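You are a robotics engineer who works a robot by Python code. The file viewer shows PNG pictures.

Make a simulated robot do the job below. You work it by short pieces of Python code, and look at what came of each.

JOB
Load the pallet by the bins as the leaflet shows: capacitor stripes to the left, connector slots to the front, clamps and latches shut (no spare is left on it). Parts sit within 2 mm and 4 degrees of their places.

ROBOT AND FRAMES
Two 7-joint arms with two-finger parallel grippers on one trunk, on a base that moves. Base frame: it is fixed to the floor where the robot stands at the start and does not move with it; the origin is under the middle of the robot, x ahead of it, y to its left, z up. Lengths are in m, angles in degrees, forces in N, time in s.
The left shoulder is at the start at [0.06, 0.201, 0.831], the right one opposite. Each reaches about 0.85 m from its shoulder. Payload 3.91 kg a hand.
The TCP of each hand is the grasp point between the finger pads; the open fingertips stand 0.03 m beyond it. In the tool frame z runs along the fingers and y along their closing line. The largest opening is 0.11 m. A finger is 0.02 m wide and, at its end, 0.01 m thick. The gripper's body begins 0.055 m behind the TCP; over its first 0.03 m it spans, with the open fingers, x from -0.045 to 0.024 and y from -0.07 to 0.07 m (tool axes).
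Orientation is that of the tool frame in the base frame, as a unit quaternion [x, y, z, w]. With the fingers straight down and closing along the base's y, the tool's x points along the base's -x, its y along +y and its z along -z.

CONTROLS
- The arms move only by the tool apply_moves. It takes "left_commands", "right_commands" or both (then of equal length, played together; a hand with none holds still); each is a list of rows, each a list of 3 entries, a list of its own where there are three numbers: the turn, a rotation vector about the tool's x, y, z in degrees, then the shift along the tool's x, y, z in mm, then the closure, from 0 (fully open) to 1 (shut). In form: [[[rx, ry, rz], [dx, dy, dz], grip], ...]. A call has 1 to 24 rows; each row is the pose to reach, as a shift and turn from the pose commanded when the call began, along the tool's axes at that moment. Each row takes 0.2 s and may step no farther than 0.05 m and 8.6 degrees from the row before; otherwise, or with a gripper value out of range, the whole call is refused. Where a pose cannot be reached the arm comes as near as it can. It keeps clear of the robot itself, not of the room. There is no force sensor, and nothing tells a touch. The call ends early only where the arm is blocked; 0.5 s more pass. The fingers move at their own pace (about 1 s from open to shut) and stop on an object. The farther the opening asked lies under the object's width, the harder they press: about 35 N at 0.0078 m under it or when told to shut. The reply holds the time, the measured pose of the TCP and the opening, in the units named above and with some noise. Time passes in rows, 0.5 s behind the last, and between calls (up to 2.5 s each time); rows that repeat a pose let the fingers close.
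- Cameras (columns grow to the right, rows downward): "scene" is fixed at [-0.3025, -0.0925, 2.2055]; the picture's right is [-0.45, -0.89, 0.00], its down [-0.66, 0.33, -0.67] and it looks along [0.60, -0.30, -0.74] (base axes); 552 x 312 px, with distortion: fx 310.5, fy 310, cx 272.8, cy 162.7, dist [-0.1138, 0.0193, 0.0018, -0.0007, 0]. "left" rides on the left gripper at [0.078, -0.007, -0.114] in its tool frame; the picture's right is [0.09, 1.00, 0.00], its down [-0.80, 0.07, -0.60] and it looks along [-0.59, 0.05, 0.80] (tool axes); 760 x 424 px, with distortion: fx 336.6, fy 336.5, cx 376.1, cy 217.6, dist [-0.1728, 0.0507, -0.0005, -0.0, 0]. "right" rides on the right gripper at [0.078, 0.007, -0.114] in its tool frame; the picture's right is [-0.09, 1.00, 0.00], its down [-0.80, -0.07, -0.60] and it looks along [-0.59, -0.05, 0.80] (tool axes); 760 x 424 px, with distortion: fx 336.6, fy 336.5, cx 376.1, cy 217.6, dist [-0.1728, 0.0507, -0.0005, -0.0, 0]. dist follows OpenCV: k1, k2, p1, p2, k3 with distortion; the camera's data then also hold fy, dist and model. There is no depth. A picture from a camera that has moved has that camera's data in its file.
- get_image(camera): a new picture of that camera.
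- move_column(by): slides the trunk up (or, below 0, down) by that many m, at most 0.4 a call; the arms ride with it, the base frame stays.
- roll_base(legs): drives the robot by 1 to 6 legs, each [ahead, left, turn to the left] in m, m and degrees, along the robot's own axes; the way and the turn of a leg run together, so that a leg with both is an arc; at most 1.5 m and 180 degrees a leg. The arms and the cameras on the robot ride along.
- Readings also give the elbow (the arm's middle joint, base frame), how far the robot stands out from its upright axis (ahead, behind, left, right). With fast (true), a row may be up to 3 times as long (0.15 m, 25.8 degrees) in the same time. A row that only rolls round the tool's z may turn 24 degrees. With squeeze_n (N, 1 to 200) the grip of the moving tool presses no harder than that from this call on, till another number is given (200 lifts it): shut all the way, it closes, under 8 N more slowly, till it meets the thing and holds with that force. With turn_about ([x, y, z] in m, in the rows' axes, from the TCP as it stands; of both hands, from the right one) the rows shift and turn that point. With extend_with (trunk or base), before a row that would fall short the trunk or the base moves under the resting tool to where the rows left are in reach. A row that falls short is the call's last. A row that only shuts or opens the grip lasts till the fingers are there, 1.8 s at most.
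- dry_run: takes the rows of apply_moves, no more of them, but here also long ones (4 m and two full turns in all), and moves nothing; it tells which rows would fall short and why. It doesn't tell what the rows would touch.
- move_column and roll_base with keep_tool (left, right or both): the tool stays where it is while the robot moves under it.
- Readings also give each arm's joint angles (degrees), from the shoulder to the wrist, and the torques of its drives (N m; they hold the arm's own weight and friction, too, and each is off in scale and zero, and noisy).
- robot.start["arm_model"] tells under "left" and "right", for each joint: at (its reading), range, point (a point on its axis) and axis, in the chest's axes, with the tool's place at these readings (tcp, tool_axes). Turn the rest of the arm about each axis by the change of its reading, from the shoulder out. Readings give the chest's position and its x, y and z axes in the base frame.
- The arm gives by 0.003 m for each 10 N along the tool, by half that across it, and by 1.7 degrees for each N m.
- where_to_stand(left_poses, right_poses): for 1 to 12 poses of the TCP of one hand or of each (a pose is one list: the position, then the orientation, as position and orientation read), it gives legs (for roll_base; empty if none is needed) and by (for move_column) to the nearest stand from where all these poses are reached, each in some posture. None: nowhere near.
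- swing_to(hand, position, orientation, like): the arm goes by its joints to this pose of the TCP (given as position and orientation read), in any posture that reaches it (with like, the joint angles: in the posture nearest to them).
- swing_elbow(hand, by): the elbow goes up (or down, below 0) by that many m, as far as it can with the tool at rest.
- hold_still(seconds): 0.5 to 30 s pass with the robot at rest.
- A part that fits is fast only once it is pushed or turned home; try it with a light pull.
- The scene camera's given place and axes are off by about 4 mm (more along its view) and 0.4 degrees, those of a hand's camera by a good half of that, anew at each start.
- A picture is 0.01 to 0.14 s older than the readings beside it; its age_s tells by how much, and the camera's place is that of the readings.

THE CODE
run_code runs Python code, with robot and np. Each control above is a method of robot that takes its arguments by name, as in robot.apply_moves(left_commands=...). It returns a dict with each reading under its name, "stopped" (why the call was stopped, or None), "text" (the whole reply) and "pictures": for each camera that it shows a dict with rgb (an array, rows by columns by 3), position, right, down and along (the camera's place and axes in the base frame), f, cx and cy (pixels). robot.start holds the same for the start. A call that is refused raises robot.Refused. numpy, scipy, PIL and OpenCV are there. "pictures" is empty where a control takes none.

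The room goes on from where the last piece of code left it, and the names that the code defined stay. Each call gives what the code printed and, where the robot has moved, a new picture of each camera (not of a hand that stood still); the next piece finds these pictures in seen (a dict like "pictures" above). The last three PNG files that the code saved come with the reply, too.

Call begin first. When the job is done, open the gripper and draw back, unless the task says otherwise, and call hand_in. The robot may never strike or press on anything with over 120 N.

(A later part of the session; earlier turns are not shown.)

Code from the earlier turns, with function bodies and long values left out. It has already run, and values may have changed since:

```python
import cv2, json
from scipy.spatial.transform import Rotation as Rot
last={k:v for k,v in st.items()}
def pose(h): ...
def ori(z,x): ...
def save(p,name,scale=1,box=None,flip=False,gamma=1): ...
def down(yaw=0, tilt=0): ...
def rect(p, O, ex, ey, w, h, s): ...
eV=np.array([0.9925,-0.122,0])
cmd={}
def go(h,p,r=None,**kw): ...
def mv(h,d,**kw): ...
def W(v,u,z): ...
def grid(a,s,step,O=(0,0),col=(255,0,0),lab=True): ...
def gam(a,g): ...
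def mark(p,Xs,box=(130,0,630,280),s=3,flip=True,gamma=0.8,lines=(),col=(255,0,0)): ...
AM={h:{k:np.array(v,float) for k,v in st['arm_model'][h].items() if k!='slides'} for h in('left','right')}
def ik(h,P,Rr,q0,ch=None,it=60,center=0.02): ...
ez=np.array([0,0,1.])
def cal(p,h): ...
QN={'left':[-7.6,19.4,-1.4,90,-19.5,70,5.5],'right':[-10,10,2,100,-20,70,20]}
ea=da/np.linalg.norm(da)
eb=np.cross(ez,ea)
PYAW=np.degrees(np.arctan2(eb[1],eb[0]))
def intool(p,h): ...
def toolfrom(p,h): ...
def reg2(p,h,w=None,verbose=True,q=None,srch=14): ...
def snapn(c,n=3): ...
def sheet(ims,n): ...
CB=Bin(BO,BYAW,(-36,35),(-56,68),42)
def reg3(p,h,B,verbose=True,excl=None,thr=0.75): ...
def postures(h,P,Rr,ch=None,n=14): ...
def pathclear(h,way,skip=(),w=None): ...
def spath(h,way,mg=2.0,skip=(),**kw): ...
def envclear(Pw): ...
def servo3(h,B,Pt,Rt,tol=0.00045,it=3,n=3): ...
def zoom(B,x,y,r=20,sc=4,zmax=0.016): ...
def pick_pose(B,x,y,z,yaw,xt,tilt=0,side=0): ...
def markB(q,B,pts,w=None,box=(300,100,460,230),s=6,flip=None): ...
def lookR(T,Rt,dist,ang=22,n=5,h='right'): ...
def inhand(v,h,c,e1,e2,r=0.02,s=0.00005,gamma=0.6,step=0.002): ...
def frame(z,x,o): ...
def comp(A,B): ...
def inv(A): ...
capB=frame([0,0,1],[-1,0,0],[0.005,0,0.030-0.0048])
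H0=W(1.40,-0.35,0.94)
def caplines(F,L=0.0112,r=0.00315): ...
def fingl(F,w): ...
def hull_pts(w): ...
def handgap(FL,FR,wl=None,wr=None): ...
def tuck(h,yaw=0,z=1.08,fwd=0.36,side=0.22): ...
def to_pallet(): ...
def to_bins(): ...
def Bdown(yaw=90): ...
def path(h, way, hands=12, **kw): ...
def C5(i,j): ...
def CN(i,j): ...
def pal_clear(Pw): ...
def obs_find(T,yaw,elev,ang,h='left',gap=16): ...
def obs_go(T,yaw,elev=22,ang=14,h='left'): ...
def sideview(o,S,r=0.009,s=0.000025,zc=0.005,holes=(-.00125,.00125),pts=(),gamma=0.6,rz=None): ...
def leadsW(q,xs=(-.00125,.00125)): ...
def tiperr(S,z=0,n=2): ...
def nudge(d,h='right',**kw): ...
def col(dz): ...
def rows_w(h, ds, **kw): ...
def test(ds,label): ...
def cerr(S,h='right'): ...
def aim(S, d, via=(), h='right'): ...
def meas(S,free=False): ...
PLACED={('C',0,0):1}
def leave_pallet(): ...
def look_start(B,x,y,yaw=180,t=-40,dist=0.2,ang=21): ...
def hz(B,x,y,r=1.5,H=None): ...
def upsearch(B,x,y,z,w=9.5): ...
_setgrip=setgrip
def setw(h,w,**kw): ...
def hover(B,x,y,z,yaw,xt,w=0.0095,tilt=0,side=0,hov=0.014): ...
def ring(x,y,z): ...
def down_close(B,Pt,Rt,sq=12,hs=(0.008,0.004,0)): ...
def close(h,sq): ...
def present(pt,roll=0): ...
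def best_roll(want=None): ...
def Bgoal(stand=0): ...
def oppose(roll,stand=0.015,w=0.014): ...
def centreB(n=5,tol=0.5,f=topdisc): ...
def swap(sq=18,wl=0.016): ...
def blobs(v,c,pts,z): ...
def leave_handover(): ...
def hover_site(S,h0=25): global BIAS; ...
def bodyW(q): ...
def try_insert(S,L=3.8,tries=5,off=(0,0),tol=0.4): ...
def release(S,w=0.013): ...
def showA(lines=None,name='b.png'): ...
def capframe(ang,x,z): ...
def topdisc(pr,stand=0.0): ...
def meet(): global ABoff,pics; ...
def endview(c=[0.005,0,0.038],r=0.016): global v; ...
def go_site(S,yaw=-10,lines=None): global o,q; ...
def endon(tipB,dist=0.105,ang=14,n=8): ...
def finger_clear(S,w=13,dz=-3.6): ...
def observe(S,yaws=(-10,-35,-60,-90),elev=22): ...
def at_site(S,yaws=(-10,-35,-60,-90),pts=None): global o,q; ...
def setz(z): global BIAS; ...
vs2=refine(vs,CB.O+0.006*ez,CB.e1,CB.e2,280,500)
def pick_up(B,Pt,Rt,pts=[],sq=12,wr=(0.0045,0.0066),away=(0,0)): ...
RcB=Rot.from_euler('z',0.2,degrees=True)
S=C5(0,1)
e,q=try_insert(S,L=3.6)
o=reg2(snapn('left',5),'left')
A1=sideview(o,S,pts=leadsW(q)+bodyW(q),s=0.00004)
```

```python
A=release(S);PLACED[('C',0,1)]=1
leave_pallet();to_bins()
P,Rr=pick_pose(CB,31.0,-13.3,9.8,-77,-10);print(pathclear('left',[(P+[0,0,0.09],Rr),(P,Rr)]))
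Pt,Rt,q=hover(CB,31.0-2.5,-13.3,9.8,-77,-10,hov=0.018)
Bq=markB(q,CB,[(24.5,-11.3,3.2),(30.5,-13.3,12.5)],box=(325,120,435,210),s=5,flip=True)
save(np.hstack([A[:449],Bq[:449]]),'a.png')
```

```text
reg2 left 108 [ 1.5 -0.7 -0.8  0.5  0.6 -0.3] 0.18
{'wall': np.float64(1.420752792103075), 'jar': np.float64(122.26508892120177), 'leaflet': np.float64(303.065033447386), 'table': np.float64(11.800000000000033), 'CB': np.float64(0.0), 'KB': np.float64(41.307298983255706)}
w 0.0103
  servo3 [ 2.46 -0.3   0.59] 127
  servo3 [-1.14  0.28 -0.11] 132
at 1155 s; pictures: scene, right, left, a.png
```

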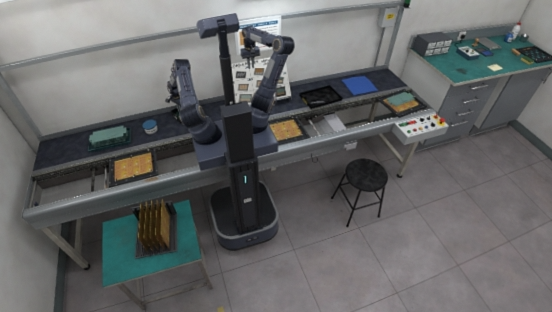

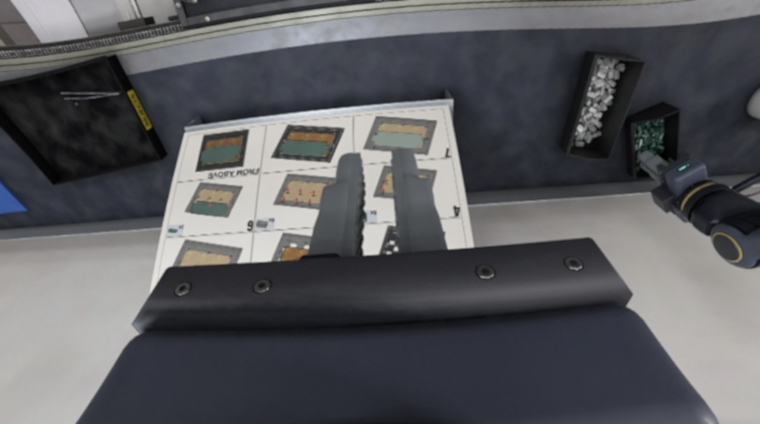

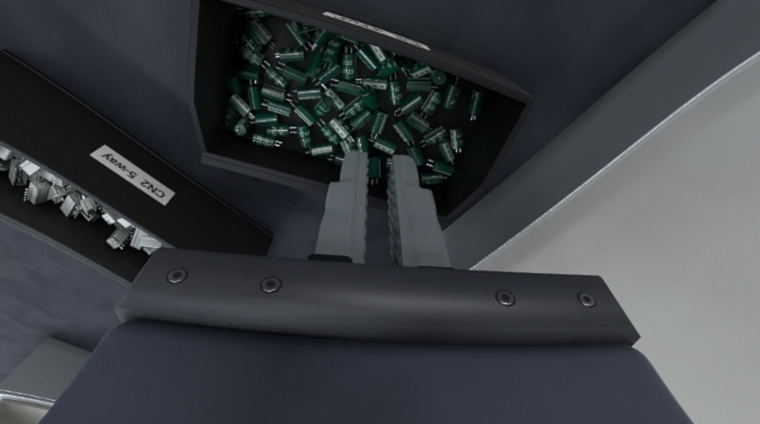

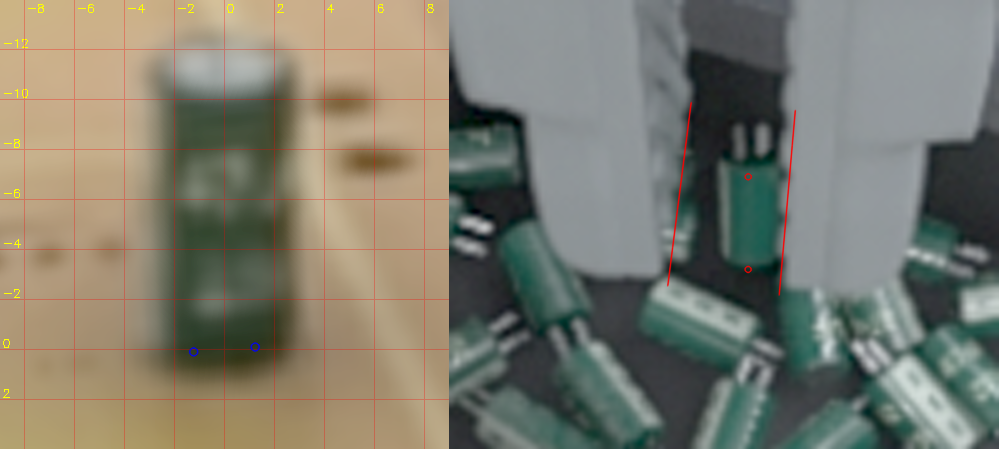

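```python
print(pathclear('left',[cmd['left']]))
mv('left',np.array([0,0,0.06])-0.01*CB.e1,step=0.02)
ims=[]
for i in (0,2,3,4,5,7):
    p=vs2[i];d=CB.c(p['position']);a=grid(gam(rect(p,CB.w(-4,16,10),CB.e1,CB.e2,500,460,0.00012),0.5),0.00012,0.01,(-0.004,0.016))
    cv2.putText(a,str(np.round(d)),(100,450),0,0.5,(255,255,0),1);ims.append(a)
save(sheet(ims,3),'a.png')
```

```text
{'wall': np.float64(43.691449858060395), 'jar': np.float64(135.45971892982638), 'leaflet': np.float64(329.42847241325677), 'table': np.float64(29.931219606906033), 'CB': np.float64(1.4074604415213514), 'KB': np.float64(70.80331229073862)}
at 1156 s; pictures: scene, left, a.png
```

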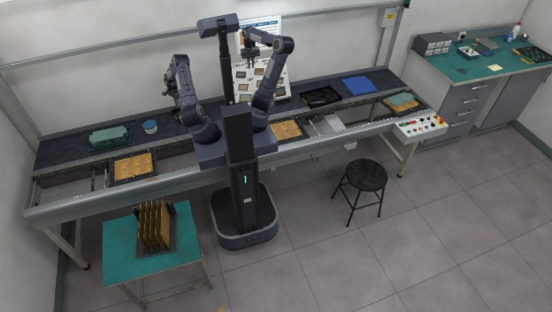

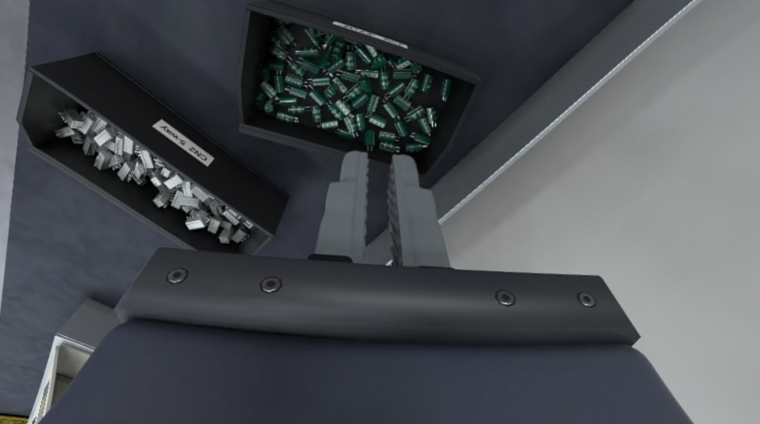

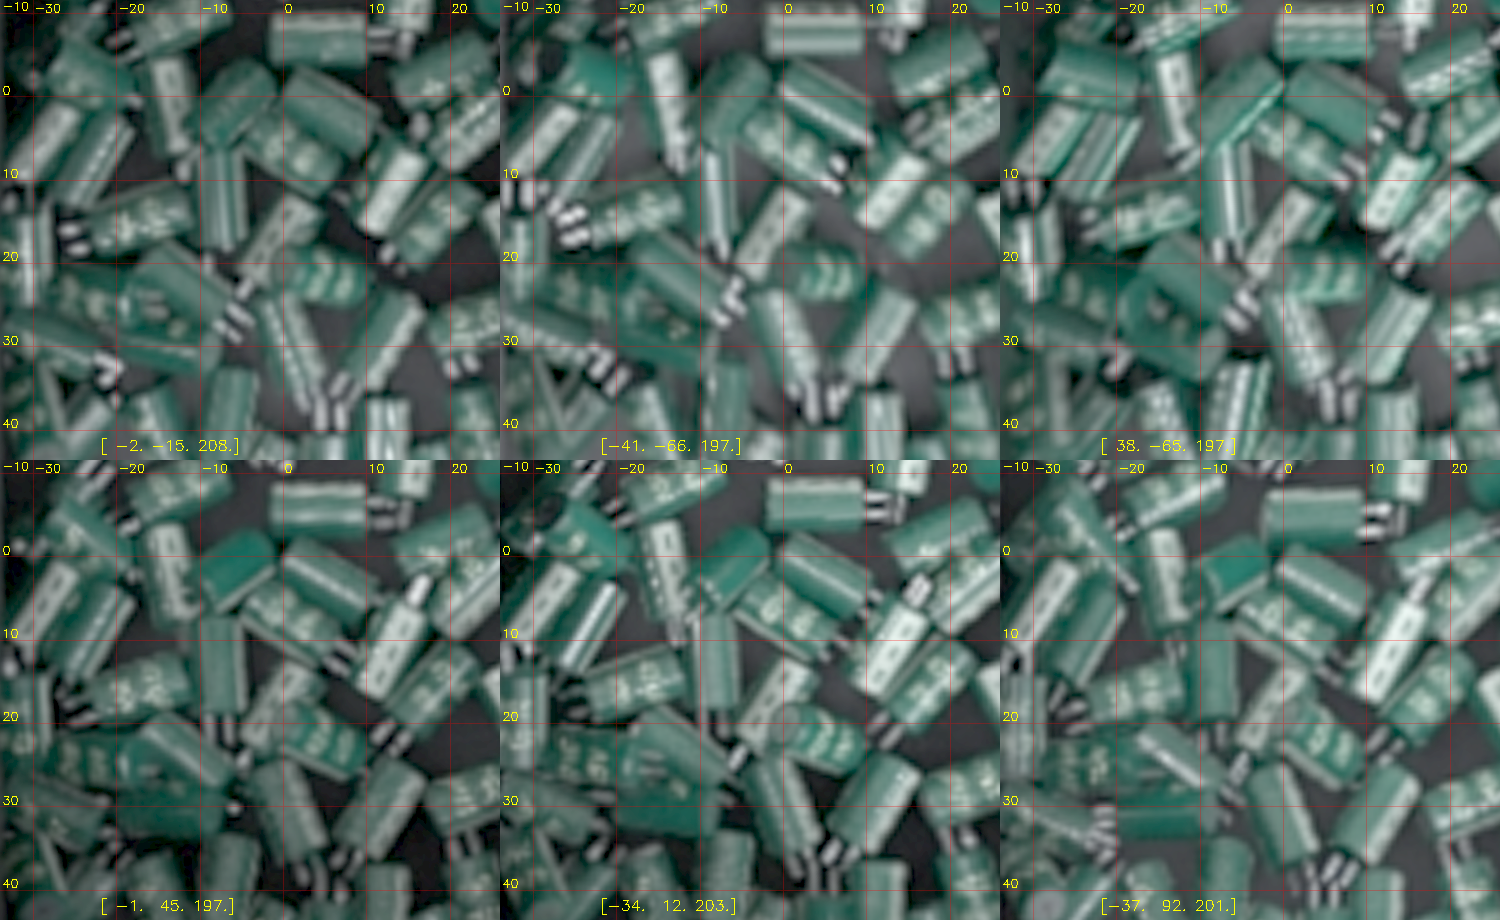

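```python
def capF(B,top,lead,ang=0):
    a=B.w(*lead)-B.w(*top);a/=np.linalg.norm(a);x=ez-a*a[2];x/=np.linalg.norm(x);x=Rot.from_rotvec(a*np.radians(ang)).apply(x);return B.w(*top),ori(a,x)
def overlays(vs,B,c,lines,r=11,px=330,gamma=0.5,n=4):
    ims=[]
    for p in vs:
        X=B.w(*c);d=X-p['position'];d/=np.linalg.norm(d);e1=B.e1-d*(B.e1@d);e1/=np.linalg.norm(e1);e2=np.cross(d,e1);s=2*r*1e-3/px
        a=np.ascontiguousarray(gam(rect(p,X,e1,e2,px,px,s),gamma))
        for L in lines:
            dd=np.array(L)-p['position'];Y=p['position']+dd*(((X-p['position'])@d)/(dd@d))[:,None]-X
            cv2.polylines(a,[((np.c_[Y@e1,Y@e2]/s+(px-1)/2)*16).astype(np.int32)],False,(255,0,0),1,cv2.LINE_AA,4)
        cv2.putText(a,str(np.round(B.c(p['position']))),(5,px-8),0,0.45,(255,255,0),1);ims.append(a)
    return sheet(ims,n)
qs=[reg3(snapn('left',5),'left',CB),q]
save(overlays(vs2+qs,CB,(-6,1.5,8),caplines(capF(CB,(-3.6,-1.3,3.8),(-8.7,4.2,12)))),'a.png')
```

```text
reg3 165 [-0.8 -0.2 -0.2 -0.3  0.6 -0.5] 0.32
at 1156 s; pictures: a.png
```

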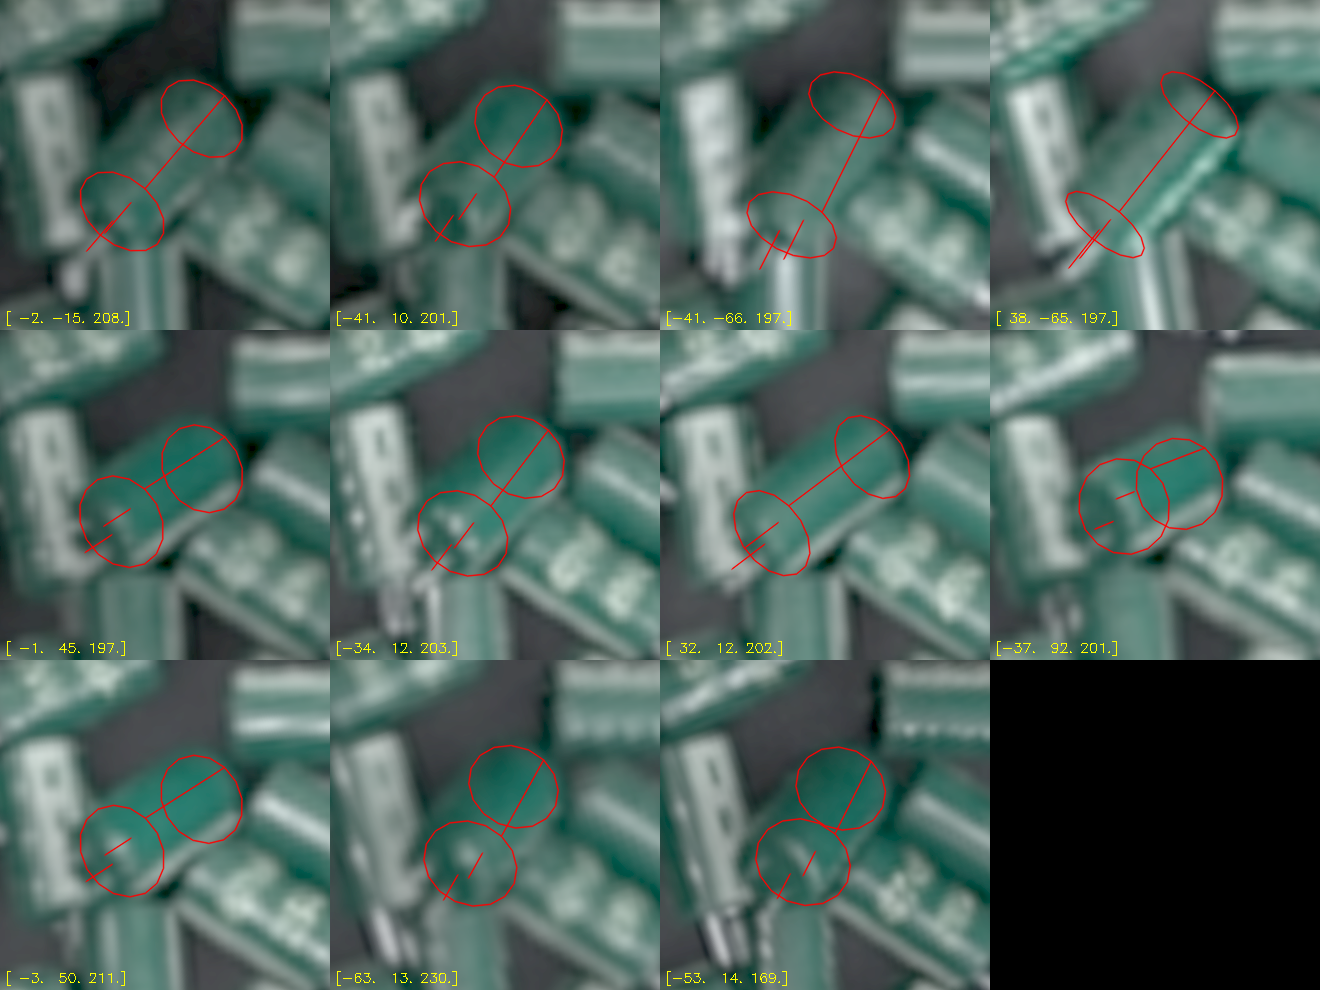

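```python
def foot(B,P,Rr,w,c,r=22,sc=4):
    a=zoom(B,*c,r=r,sc=sc);n=a.shape[0];s=B.s/sc
    for sg in(1,-1):
        Q=B.c(P+Rr.apply([(x*1e-3,sg*(w/2+y*1e-3),0.03) for x,y in((10,0),(10,10),(-10,10),(-10,0))]))[:,:2]
        for off in(0,n): cv2.polylines(a,[(((Q-c)/s+n/2+[off,0])*16).astype(np.int32)],True,(255,255,255),1,cv2.LINE_AA,4)
    return a
Pt,Rt,q=hover(CB,-5.8,0.2,9.6,-36,-10,w=0.009,hov=0.016)
F6=capF(CB,(-4.0,-1.5,3.7),(-8.6,3.6,12.2),-95)
save(foot(CB,Pt,Rt,0.009,(-10,8),sc=3),'b.png')
save(mark(q,[],box=(325,120,435,210),s=6,gamma=0.5,lines=caplines(F6)+fingl(toolfrom(q,'left'),q['w'])),'a.png')
```

```text
w 0.0103
  servo3 [ 0.93 -0.23 -1.01] 44
  servo3 [-0.16 -0.42 -0.33] 47
at 1162 s; pictures: scene, left, b.png, a.png
```

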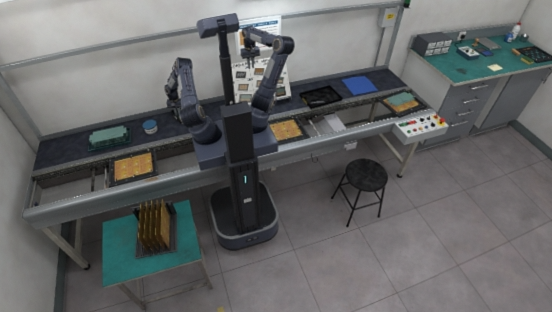

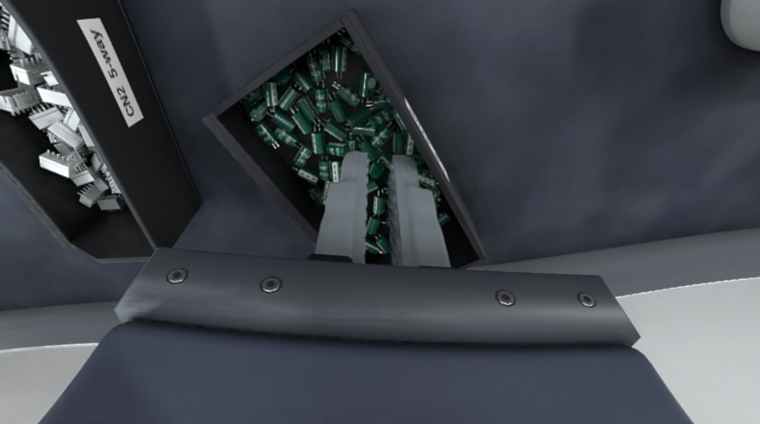

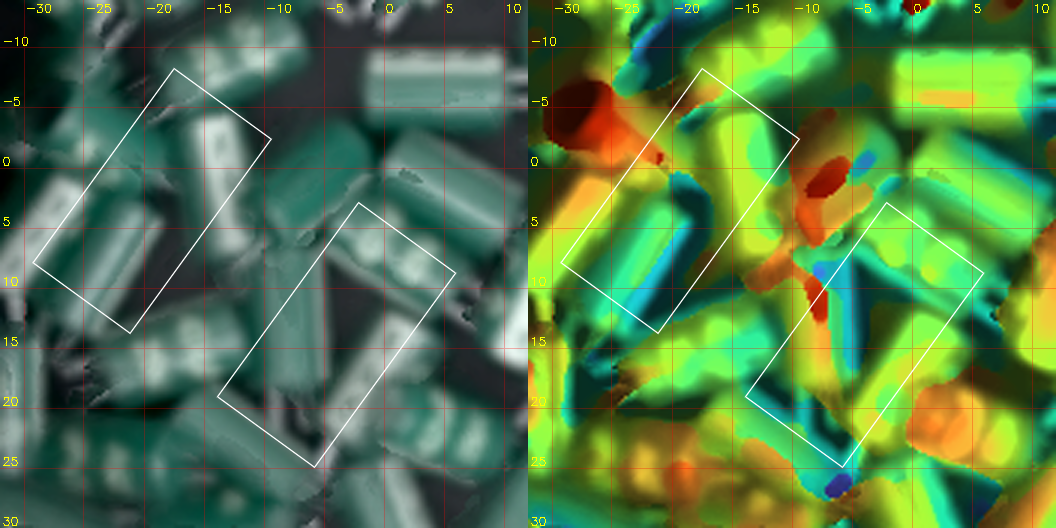

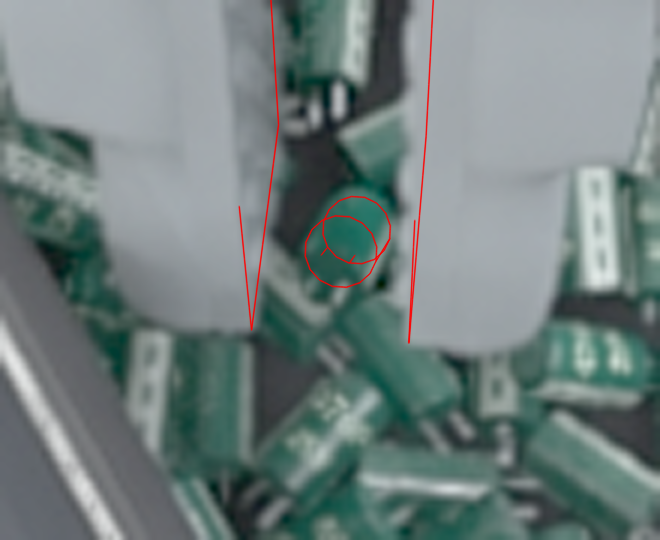

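```python
Pt,Rt=pick_pose(CB,-5.6,0.0,9.6,-31,-10)
go('left',cmd['left'][0]+[0,0,0.0],Rt,free=False,chk=False)
_setgrip('left',w=0.014);print(_setgrip('left',w=0.0086))
q,e=servo3('left',CB,Pt+[0,0,0.014],Rt,it=2,tol=0.0006)
A,ok=pick_up(CB,Pt,Rt,[(-4.0,-1.5,3.7),(-8.6,3.6,12.2)]);save(A,'a.png')
```

```text
0.0083
  servo3 [ 0.56  0.3  -2.55] 57
  servo3 [ 0.1  -0.47  0.26] 49
  servo3 [ 0.1  -0.46  0.26] 49
  servo3 [ 0.19 -0.62  0.62] 48
  servo3 [ 0.64  0.64 -0.3 ] 46
  servo3 [ 0.37  0.29 -1.47] 43
  servo3 [ 0.59  0.17 -0.35] 43
w 0.0054
0.0054
at 1172 s; pictures: scene, left, a.png
```

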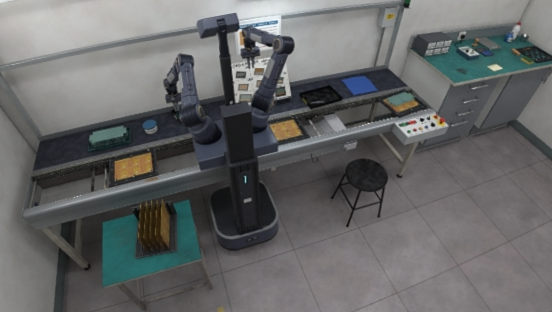

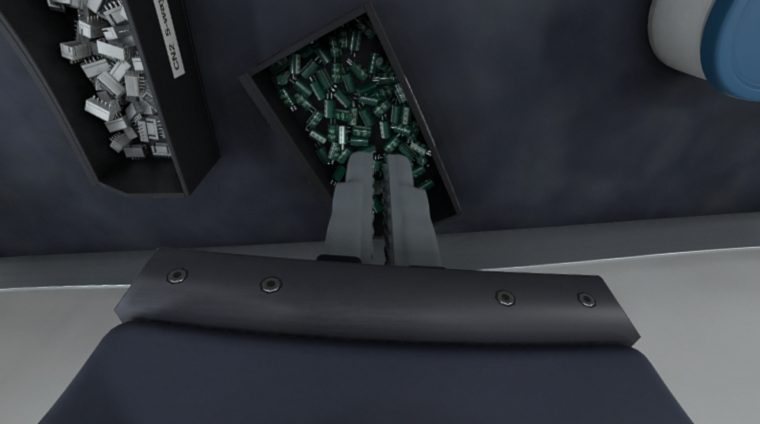

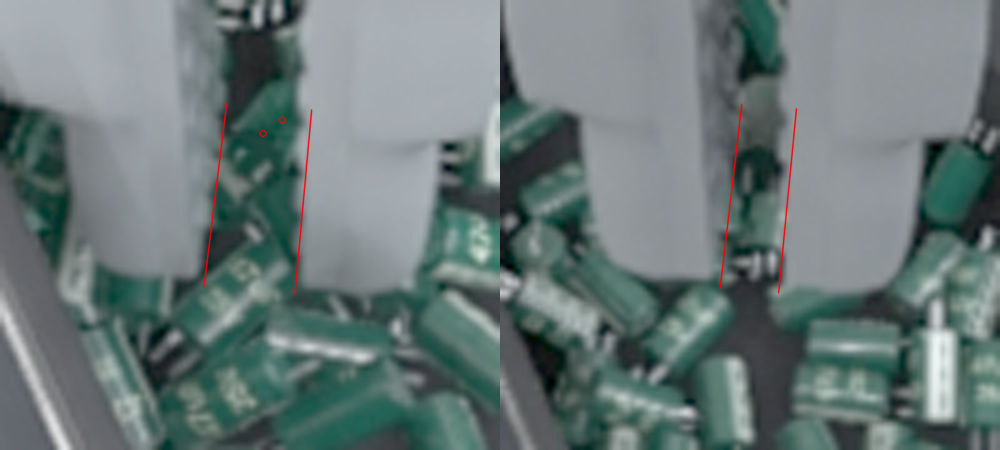

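```python
def capframe2(top,tau,ang):
    # tau: angle of the lead direction from -z toward +x of the tool; ang as in capframe
    F=capframe(ang,*top);return F[0],Rot.from_euler('y',-tau,degrees=True)*F[1]
capA=capframe2((-14.5,34),45,-95);print(capA[1].apply([0,0,1]))
def showA(lines=None,name='b.png',c=(0,0.032)):
    mv('left',[0,0,0.06]);present(np.array([c[0],0,0.036]));setw('right',0.11,squeeze_n=30)
    v=lookR(H0,down(PYAW+90,-15),0.19);pl=snapn('left',5)
    A=inhand(v,'left',[c[0],0,c[1]],[1,0,0],[0,0,1],r=0.016,s=0.00005)
    Bq=mark(intool(pl,'left'),[],box=(350,140,414,204),s=10,gamma=0.55,flip=False,lines=(lines or caplines)(capA))
    save(np.hstack([A,Bq]),name);return v,pl
v,pl=showA(c=(-0.008,0.03));print(last['left_width'])
```

```text
[ 0.7071  0.     -0.7071]
0.0054
at 1183 s; pictures: scene, right, left, b.png
```

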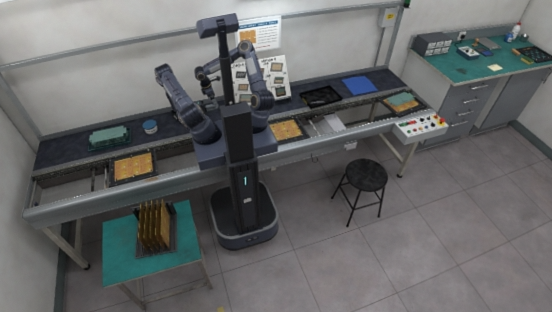

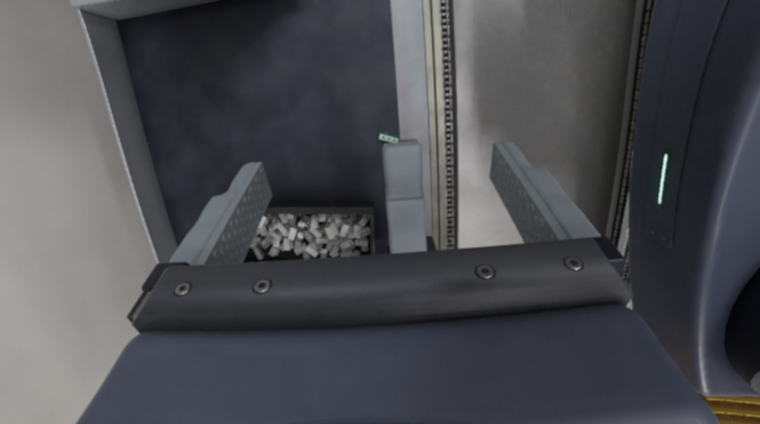

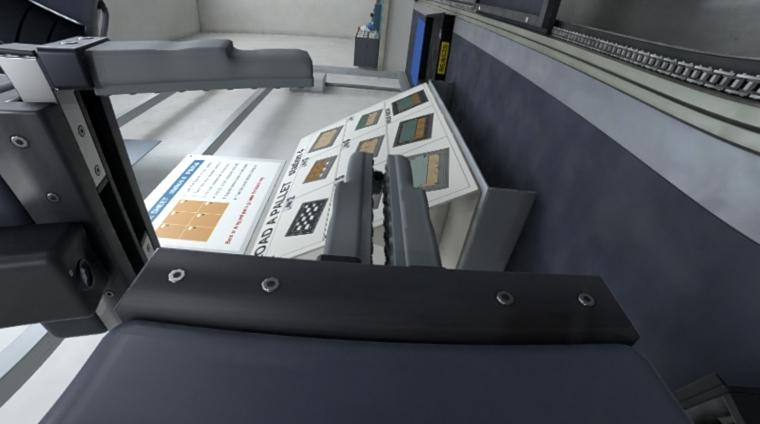

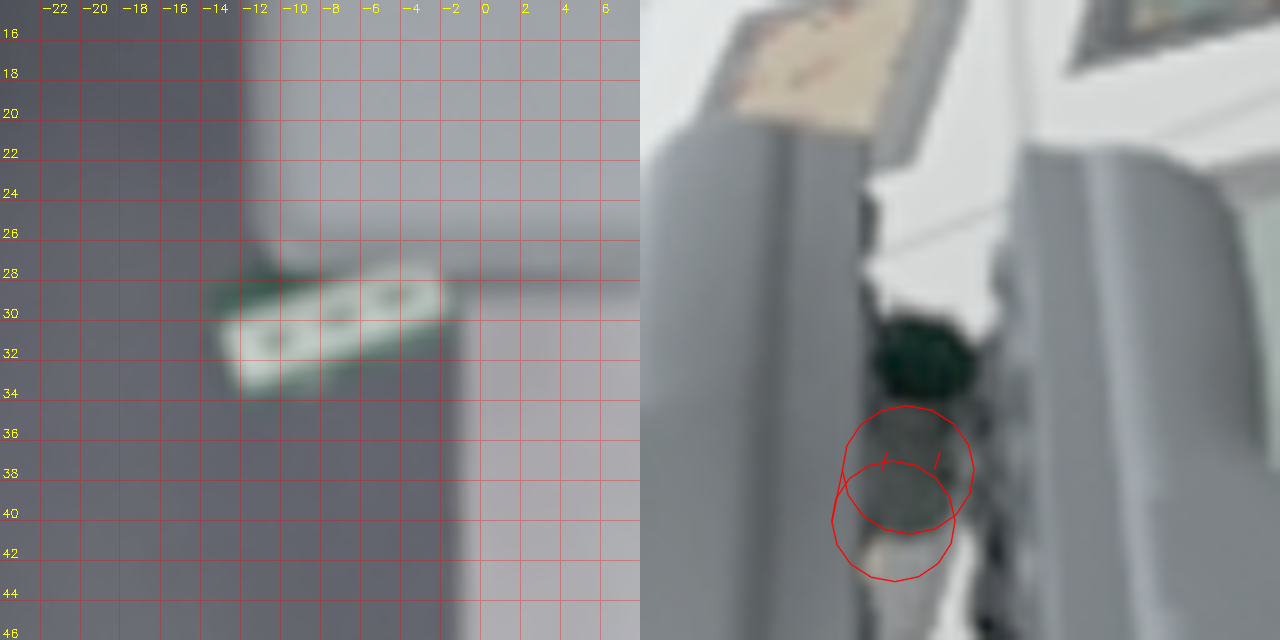

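```python
capA=capframe2((-12.1,33.3),73,-90)
MATZ=0.766
def tiltA(yaw,t): return down(yaw,0)*Rot.from_euler('y',t,degrees=True)
P,Rr=cmd['right'];path('right',[(P+0.12*ea+[0,0,0.05],Rr)])
Rr=max([tiltA(PYAW,t) for t in(8,-8)],key=lambda R:-abs((R*capA[1]).apply([0,0,1])[2]));print((Rr*capA[1]).apply([0,0,1]))
T6=W(1.475,-0.365,MATZ+0.0031);P=T6-Rr.apply(capA[0])
spath('left',[(cmd['left'][0]+0.04*eV,cmd['left'][1]),(P+[0,0,0.12],Rr),(P+[0,0,0.02],Rr)],step=0.025,astep=5)
print(last['left_width'],pathclear('left',[(P,Rr)]))
p=cal(snapn('left',3),'left');save(mark(p,[],box=(325,120,435,210),s=6,gamma=0.5,lines=caplines(comp(toolfrom(p,'left'),capA))),'a.png')
```

```text
[-0.979   0.1307  0.1564]
Traceback (most recent call last):
  File "code152", line 7, in <module>
    spath('left',[(cmd['left'][0]+0.04*eV,cmd['left'][1]),(P+[0,0,0.12],Rr),(P+[0,0,0.02],Rr)],step=0.025,astep=5)
    ~~~~~^^^^^^^^^^^^^^^^^^^^^^^^^^^^^^^^^^^^^^^^^^^^^^^^^^^^^^^^^^^^^^^^^^^^^^^^^^^^^^^^^^^^^^^^^^^^^^^^^^^^^^^^^
  File "code74", line 21, in spath
    return path(h,way,**kw)
  File "code92", line 15, in path
    if g<hands and g<g0-0.5: raise Fail(f'hands too near: {g:.1f} (now {g0:.1f})')
                             ^^^^^^^^^^^^^^^^^^^^^^^^^^^^^^^^^^^^^^^^^^^^^^^^^^^^^
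Fail: hands too near: 1.5 (now 124.0)
at 1185 s; pictures: scene, right
```

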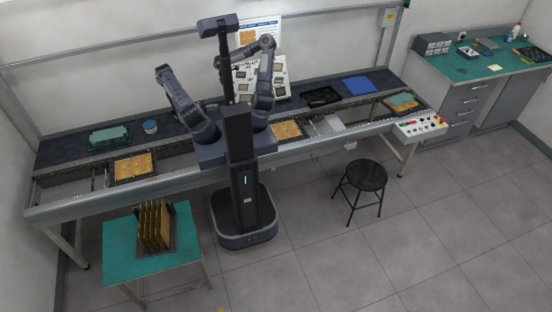

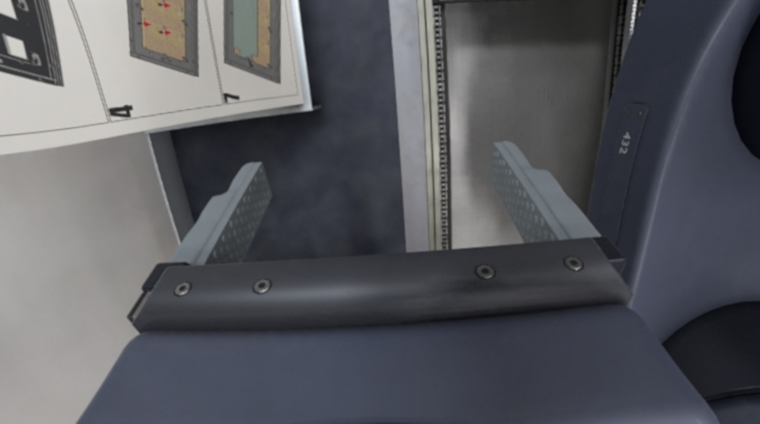

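```python
tuck('right',90,z=1.10,side=0.3,fwd=0.33)
spath('left',[(cmd['left'][0]+0.04*eV,cmd['left'][1]),(P+[0,0,0.12],Rr),(P+[0,0,0.02],Rr)],step=0.025,astep=5)
print(last['left_width'],pathclear('left',[(P,Rr)]))
p=cal(snapn('left',3),'left');save(mark(p,[],box=(325,120,435,210),s=6,gamma=0.5,lines=caplines(comp(toolfrom(p,'left'),capA))),'a.png')
```

```text
0.0054 {'wall': np.float64(185.43767478160592), 'jar': np.float64(387.8091025184763), 'leaflet': np.float64(61.03163792606276), 'table': np.float64(3.292159095629743), 'CB': np.float64(134.38106244043925), 'KB': np.float64(52.07092184702048)}
at 1195 s; pictures: scene, right, left, a.png
```

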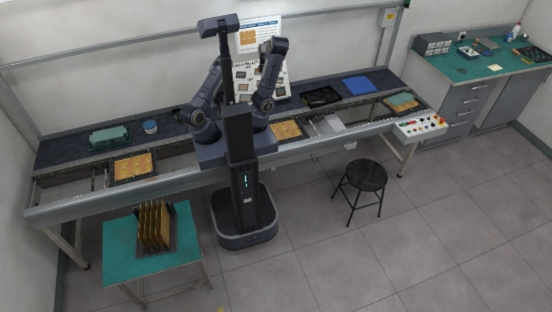

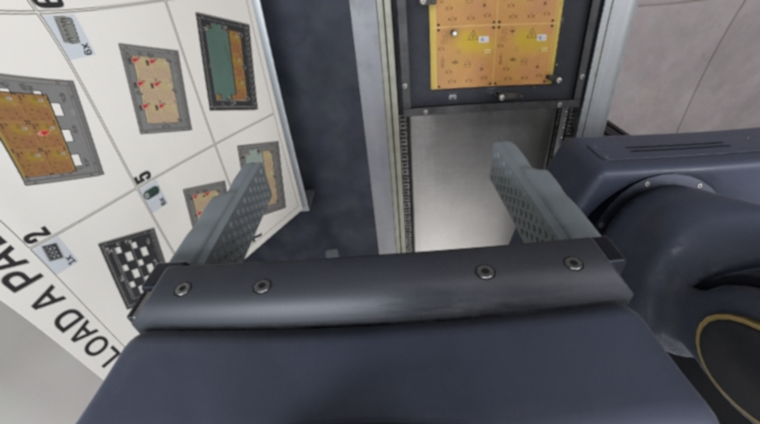

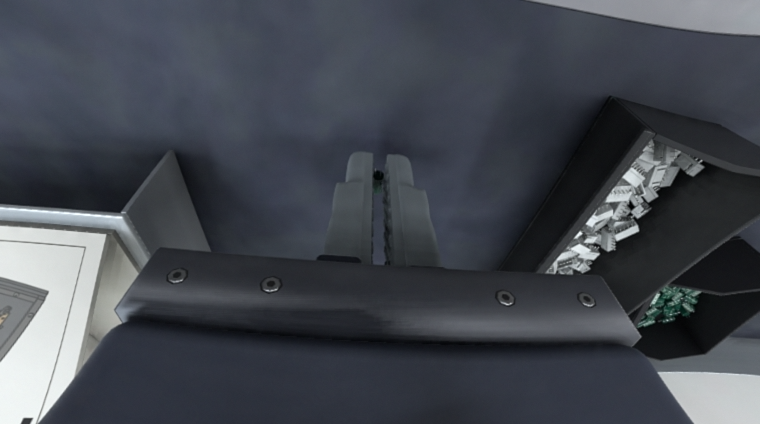

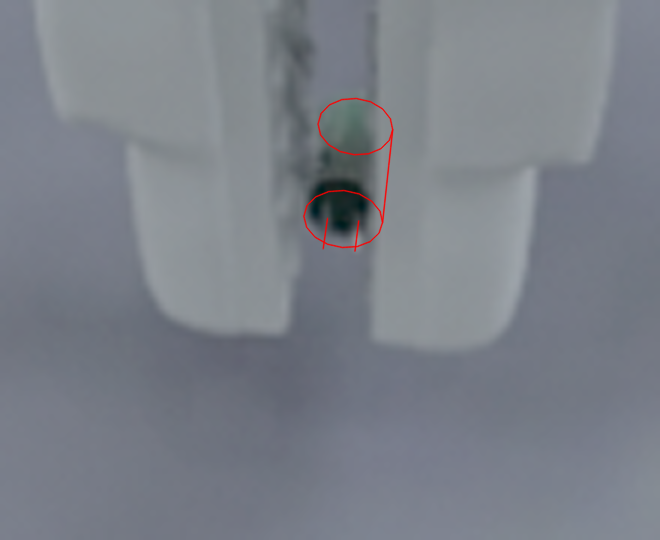

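```python
def gapimg(p,box=(368,160,390,200)): return p['rgbf'][box[1]:box[3],box[0]:box[2]]
ims=[]
for z in(8,4,2,0.7,-0.6):
    go('left',P+[0,0,z*1e-3],free=False,chk=False,step=0.004);p=snapn('left',3)
    ims.append(mark(p,[],box=(360,150,400,205),s=6,gamma=0.45));print(z,p['w'],np.round((pose('left')[0]-cmd['left'][0])*1e3,1))
save(np.hstack(ims),'a.png')
```

```text
8 0.0054 [-0.4  0.   1.3]
4 0.0054 [0.2 0.2 1.5]
2 0.0054 [-0.9  0.4  0.5]
0.7 0.0054 [ 0.3  0.3 -0.2]
-0.6 0.0054 [0.7 2.3 0.8]
at 1199 s; pictures: scene, left, a.png
```

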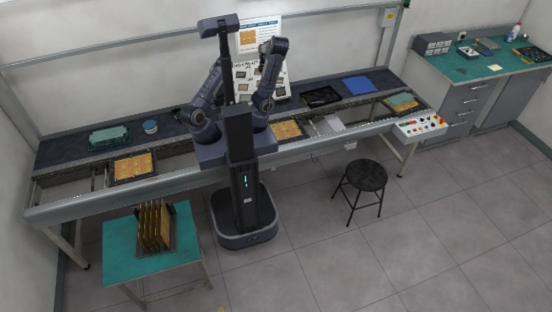

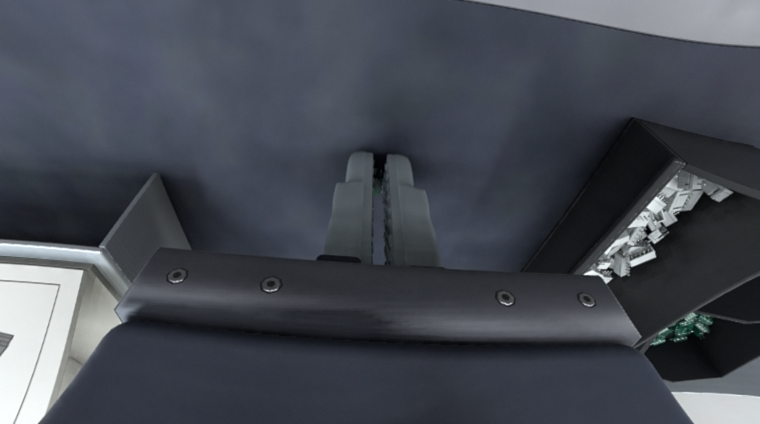

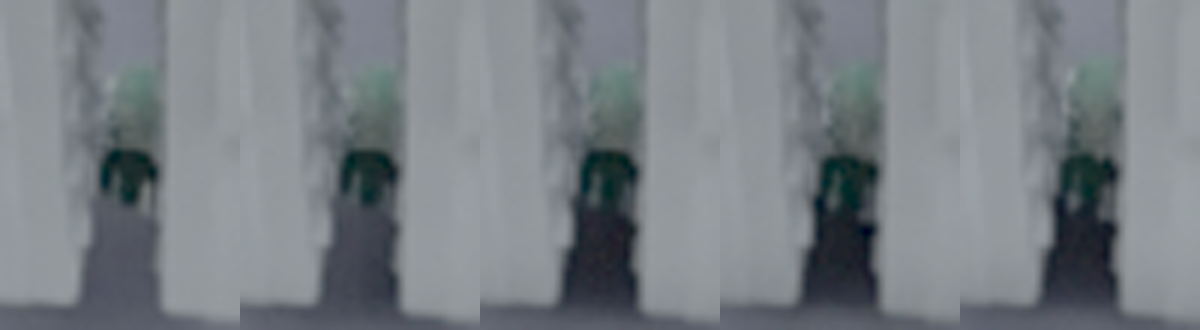

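```python
print(_setgrip('left',w=0.010,squeeze_n=30))
go('left',P+[0,0,0.012],free=False,chk=False,step=0.004)
MATZ=0.767
Rv=down(PYAW,0);go('left',P+[0,0,0.016]+0.012*eV,Rv)
setw('left',0.03)
p=cal(snapn('left',5),'left')
Om=W(1.475,-0.365,MATZ+0.00315)
a=grid(gam(rect(p,Om,ea,-eb,600,600,0.00007),0.5),0.00007,0.002);save(a,'a.png')
```

```text
0.0102
at 1202 s; pictures: scene, left, a.png
```

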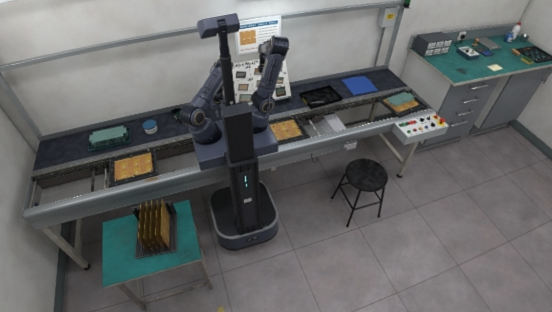

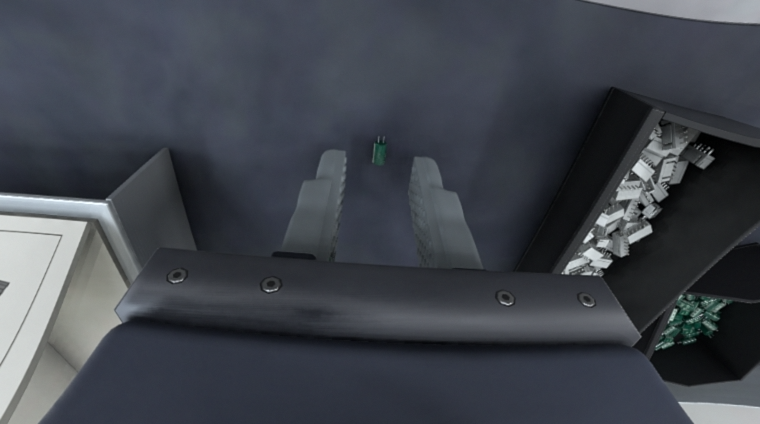

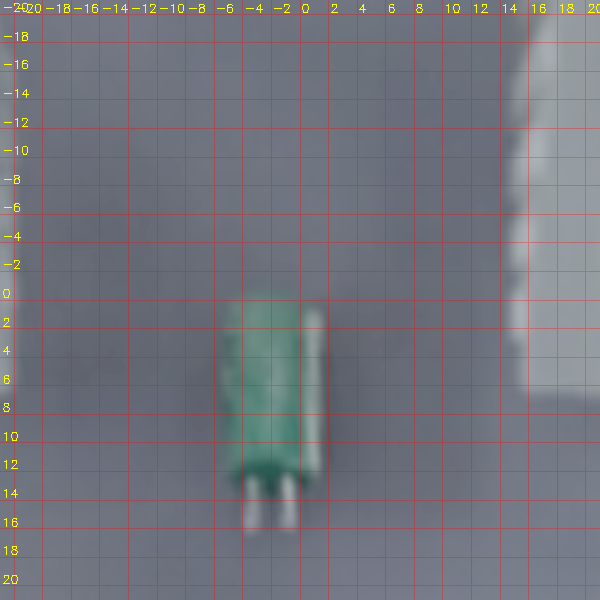

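```python
def Mw(x,y,z=0): return Om+1e-3*(x*ea-y*eb+z*ez)
F6=(Mw(-2.05,1.3),ori(-eb,ea))
Pg=Mw(-2.05,12.6-4.7+10,0);Pg[2]=MATZ+0.0009+0.030
dP=cmd['left'][0]-toolfrom(p,'left')[0];print(dP*1e3)
dP[2]=0
setw('left',0.012)
path('left',[(Pg+dP+[0,0,0.008],Rv),(Pg+dP,Rv)],step=0.004,free=False)
p=cal(snapn('left',5),'left')
def matview(p,r=0.018,zc=0.00315,s=0.00006,lines=()):
    # view in the tool's axes on the plane zc over the mat; tool x down, -y right
    P,Rm=toolfrom(p,'left');Pc=cmd['left'][0];h=Pc[2]-(MATZ+zc);O=P+Rm.apply([0,0,h]);n=int(2*r/s)
    return grid(gam(rect(p,O,-Rm.apply([0,1,0]),Rm.apply([1,0,0]),n,n,s),0.5),s,0.002)
save(matview(p,r=0.022,s=0.00007),'a.png')
```

```text
[ 0.3725 -1.2952 -0.21  ]
at 1207 s; pictures: scene, left, a.png
```

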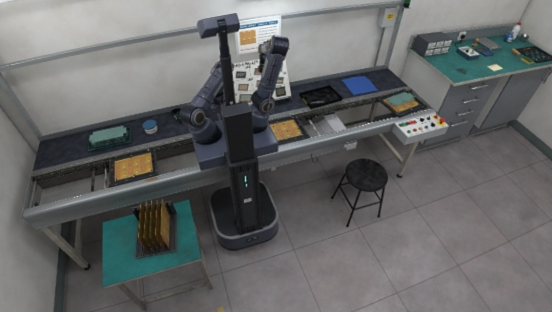

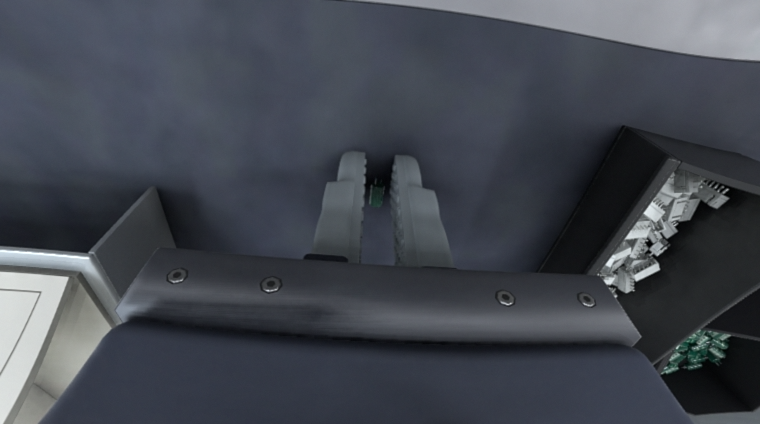

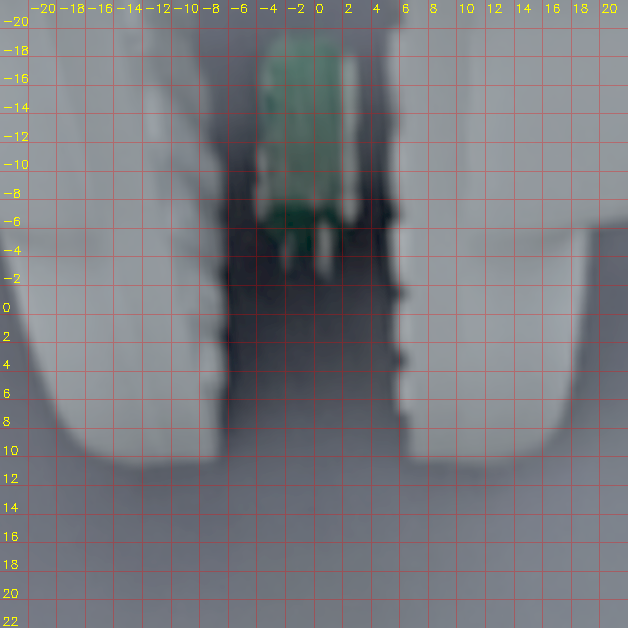

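```python
print(close('left',12))
mv('left',[0,0,0.01],step=0.004,free=False);mv('left',[0,0,0.06],step=0.02)
capA=frame([1,0,0],[0,-1,0],[-0.0174,0,0.0276])
print(capA[1].apply([1,0,0]),(cmd['left'][1]*capA[1]).apply([1,0,0])@ea)
v,pl=showA(c=(-0.008,0.028));print(last['left_width'])
def meetposes(H=None,yaws=(0,),pitches=(0,),rolls=range(-180,180,20),stand=0.0):
    # part's z (to the leads) points along -ea, turned by yaw and pitch; roll about it
    H=H0 if H is None else H;out=[]
    for yw in yaws:
      for pt in pitches:
        for r in rolls:
            Rp=Rot.from_euler('z',yw,degrees=True)*Rot.from_rotvec(eb*np.radians(pt))*Rot.from_rotvec(ea*np.radians(r))*ori(-ea,ez)
            FA=comp((H,Rp),inv(capA));FB=comp((H,Rp),inv(capB));m=[]
            for h,F in(('left',FA),('right',FB)):
                Pw=F[0]+F[1].apply(hull_pts(16));c=envclear(Pw)
                q,e,_=ik(h,*F,np.array(QN[h],float));lo,hi=AM[h]['range'].T
                if e>0.001: ps=postures(h,*F);q=ps[0][1] if ps else None
                m.append((round(c),None if q is None else round(np.minimum(q-lo,hi-q).min()),None if q is None else np.round(q).astype(int).tolist()))
            out.append((yw,pt,r,round(handgap(FA,FB,0.006,0.014),1),m))
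    return out
for o_ in meetposes(rolls=range(-180,180,30)): print(o_)
```

```text
0.0053
[ 0. -1.  0.] 0.9999998868516533
0.0053
(0, 0, -180, np.float64(3.3), [(153, 20, [-82, 97, -15, 132, -105, 85, 121]), (38, 40, [29, 69, 16, 112, 63, 56, 7])])
(0, 0, -150, np.float64(3.3), [(151, None, None), (40, 41, [31, 70, 18, 111, 61, 55, -21])])
(0, 0, -120, np.float64(3.3), [(131, None, None), (40, 41, [33, 70, 21, 111, 59, 53, -49])])
(0, 0, -90, np.float64(3.3), [(109, None, None), (37, 41, [37, 72, 26, 111, 54, 49, -76])])
(0, 0, -60, np.float64(3.3), [(102, None, None), (36, 40, [41, 73, 31, 112, 48, 45, -102])])
(0, 0, -30, np.float64(3.3), [(28, None, None), (36, 38, [51, 80, 42, 112, 30, 37, -117])])
(0, 0, 0, np.float64(3.3), [(42, None, None), (38, 28, [60, 90, 53, 113, 1, 32, -122])])
(0, 0, 30, np.float64(3.3), [(59, 12, [-9, 72, 10, 67, -4, 103, -59]), (9, 20, [66, 98, 60, 113, -23, 34, -132])])
(0, 0, 60, np.float64(3.3), [(131, 42, [-10, 54, 15, 91, -17, 73, -51]), (4, 39, [17, 66, 3, 113, -107, -67, -58])])
(0, 0, 90, np.float64(3.3), [(144, 37, [-21, 40, 11, 115, -37, 43, -29]), (9, 39, [14, 67, -1, 113, -104, -71, -90])])
(0, 0, 120, np.float64(3.3), [(153, 18, [-43, 40, -3, 134, -100, 32, 44]), (36, 39, [26, 68, 12, 113, 67, 59, 65])])
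(0, 0, 150, np.float64(3.3), [(156, 10, [-54, 63, -2, 142, -126, 74, 92]), (36, 40, [28, 69, 14, 112, 65, 58, 36])])
at 1218 s; pictures: scene, right, left, b.png
```

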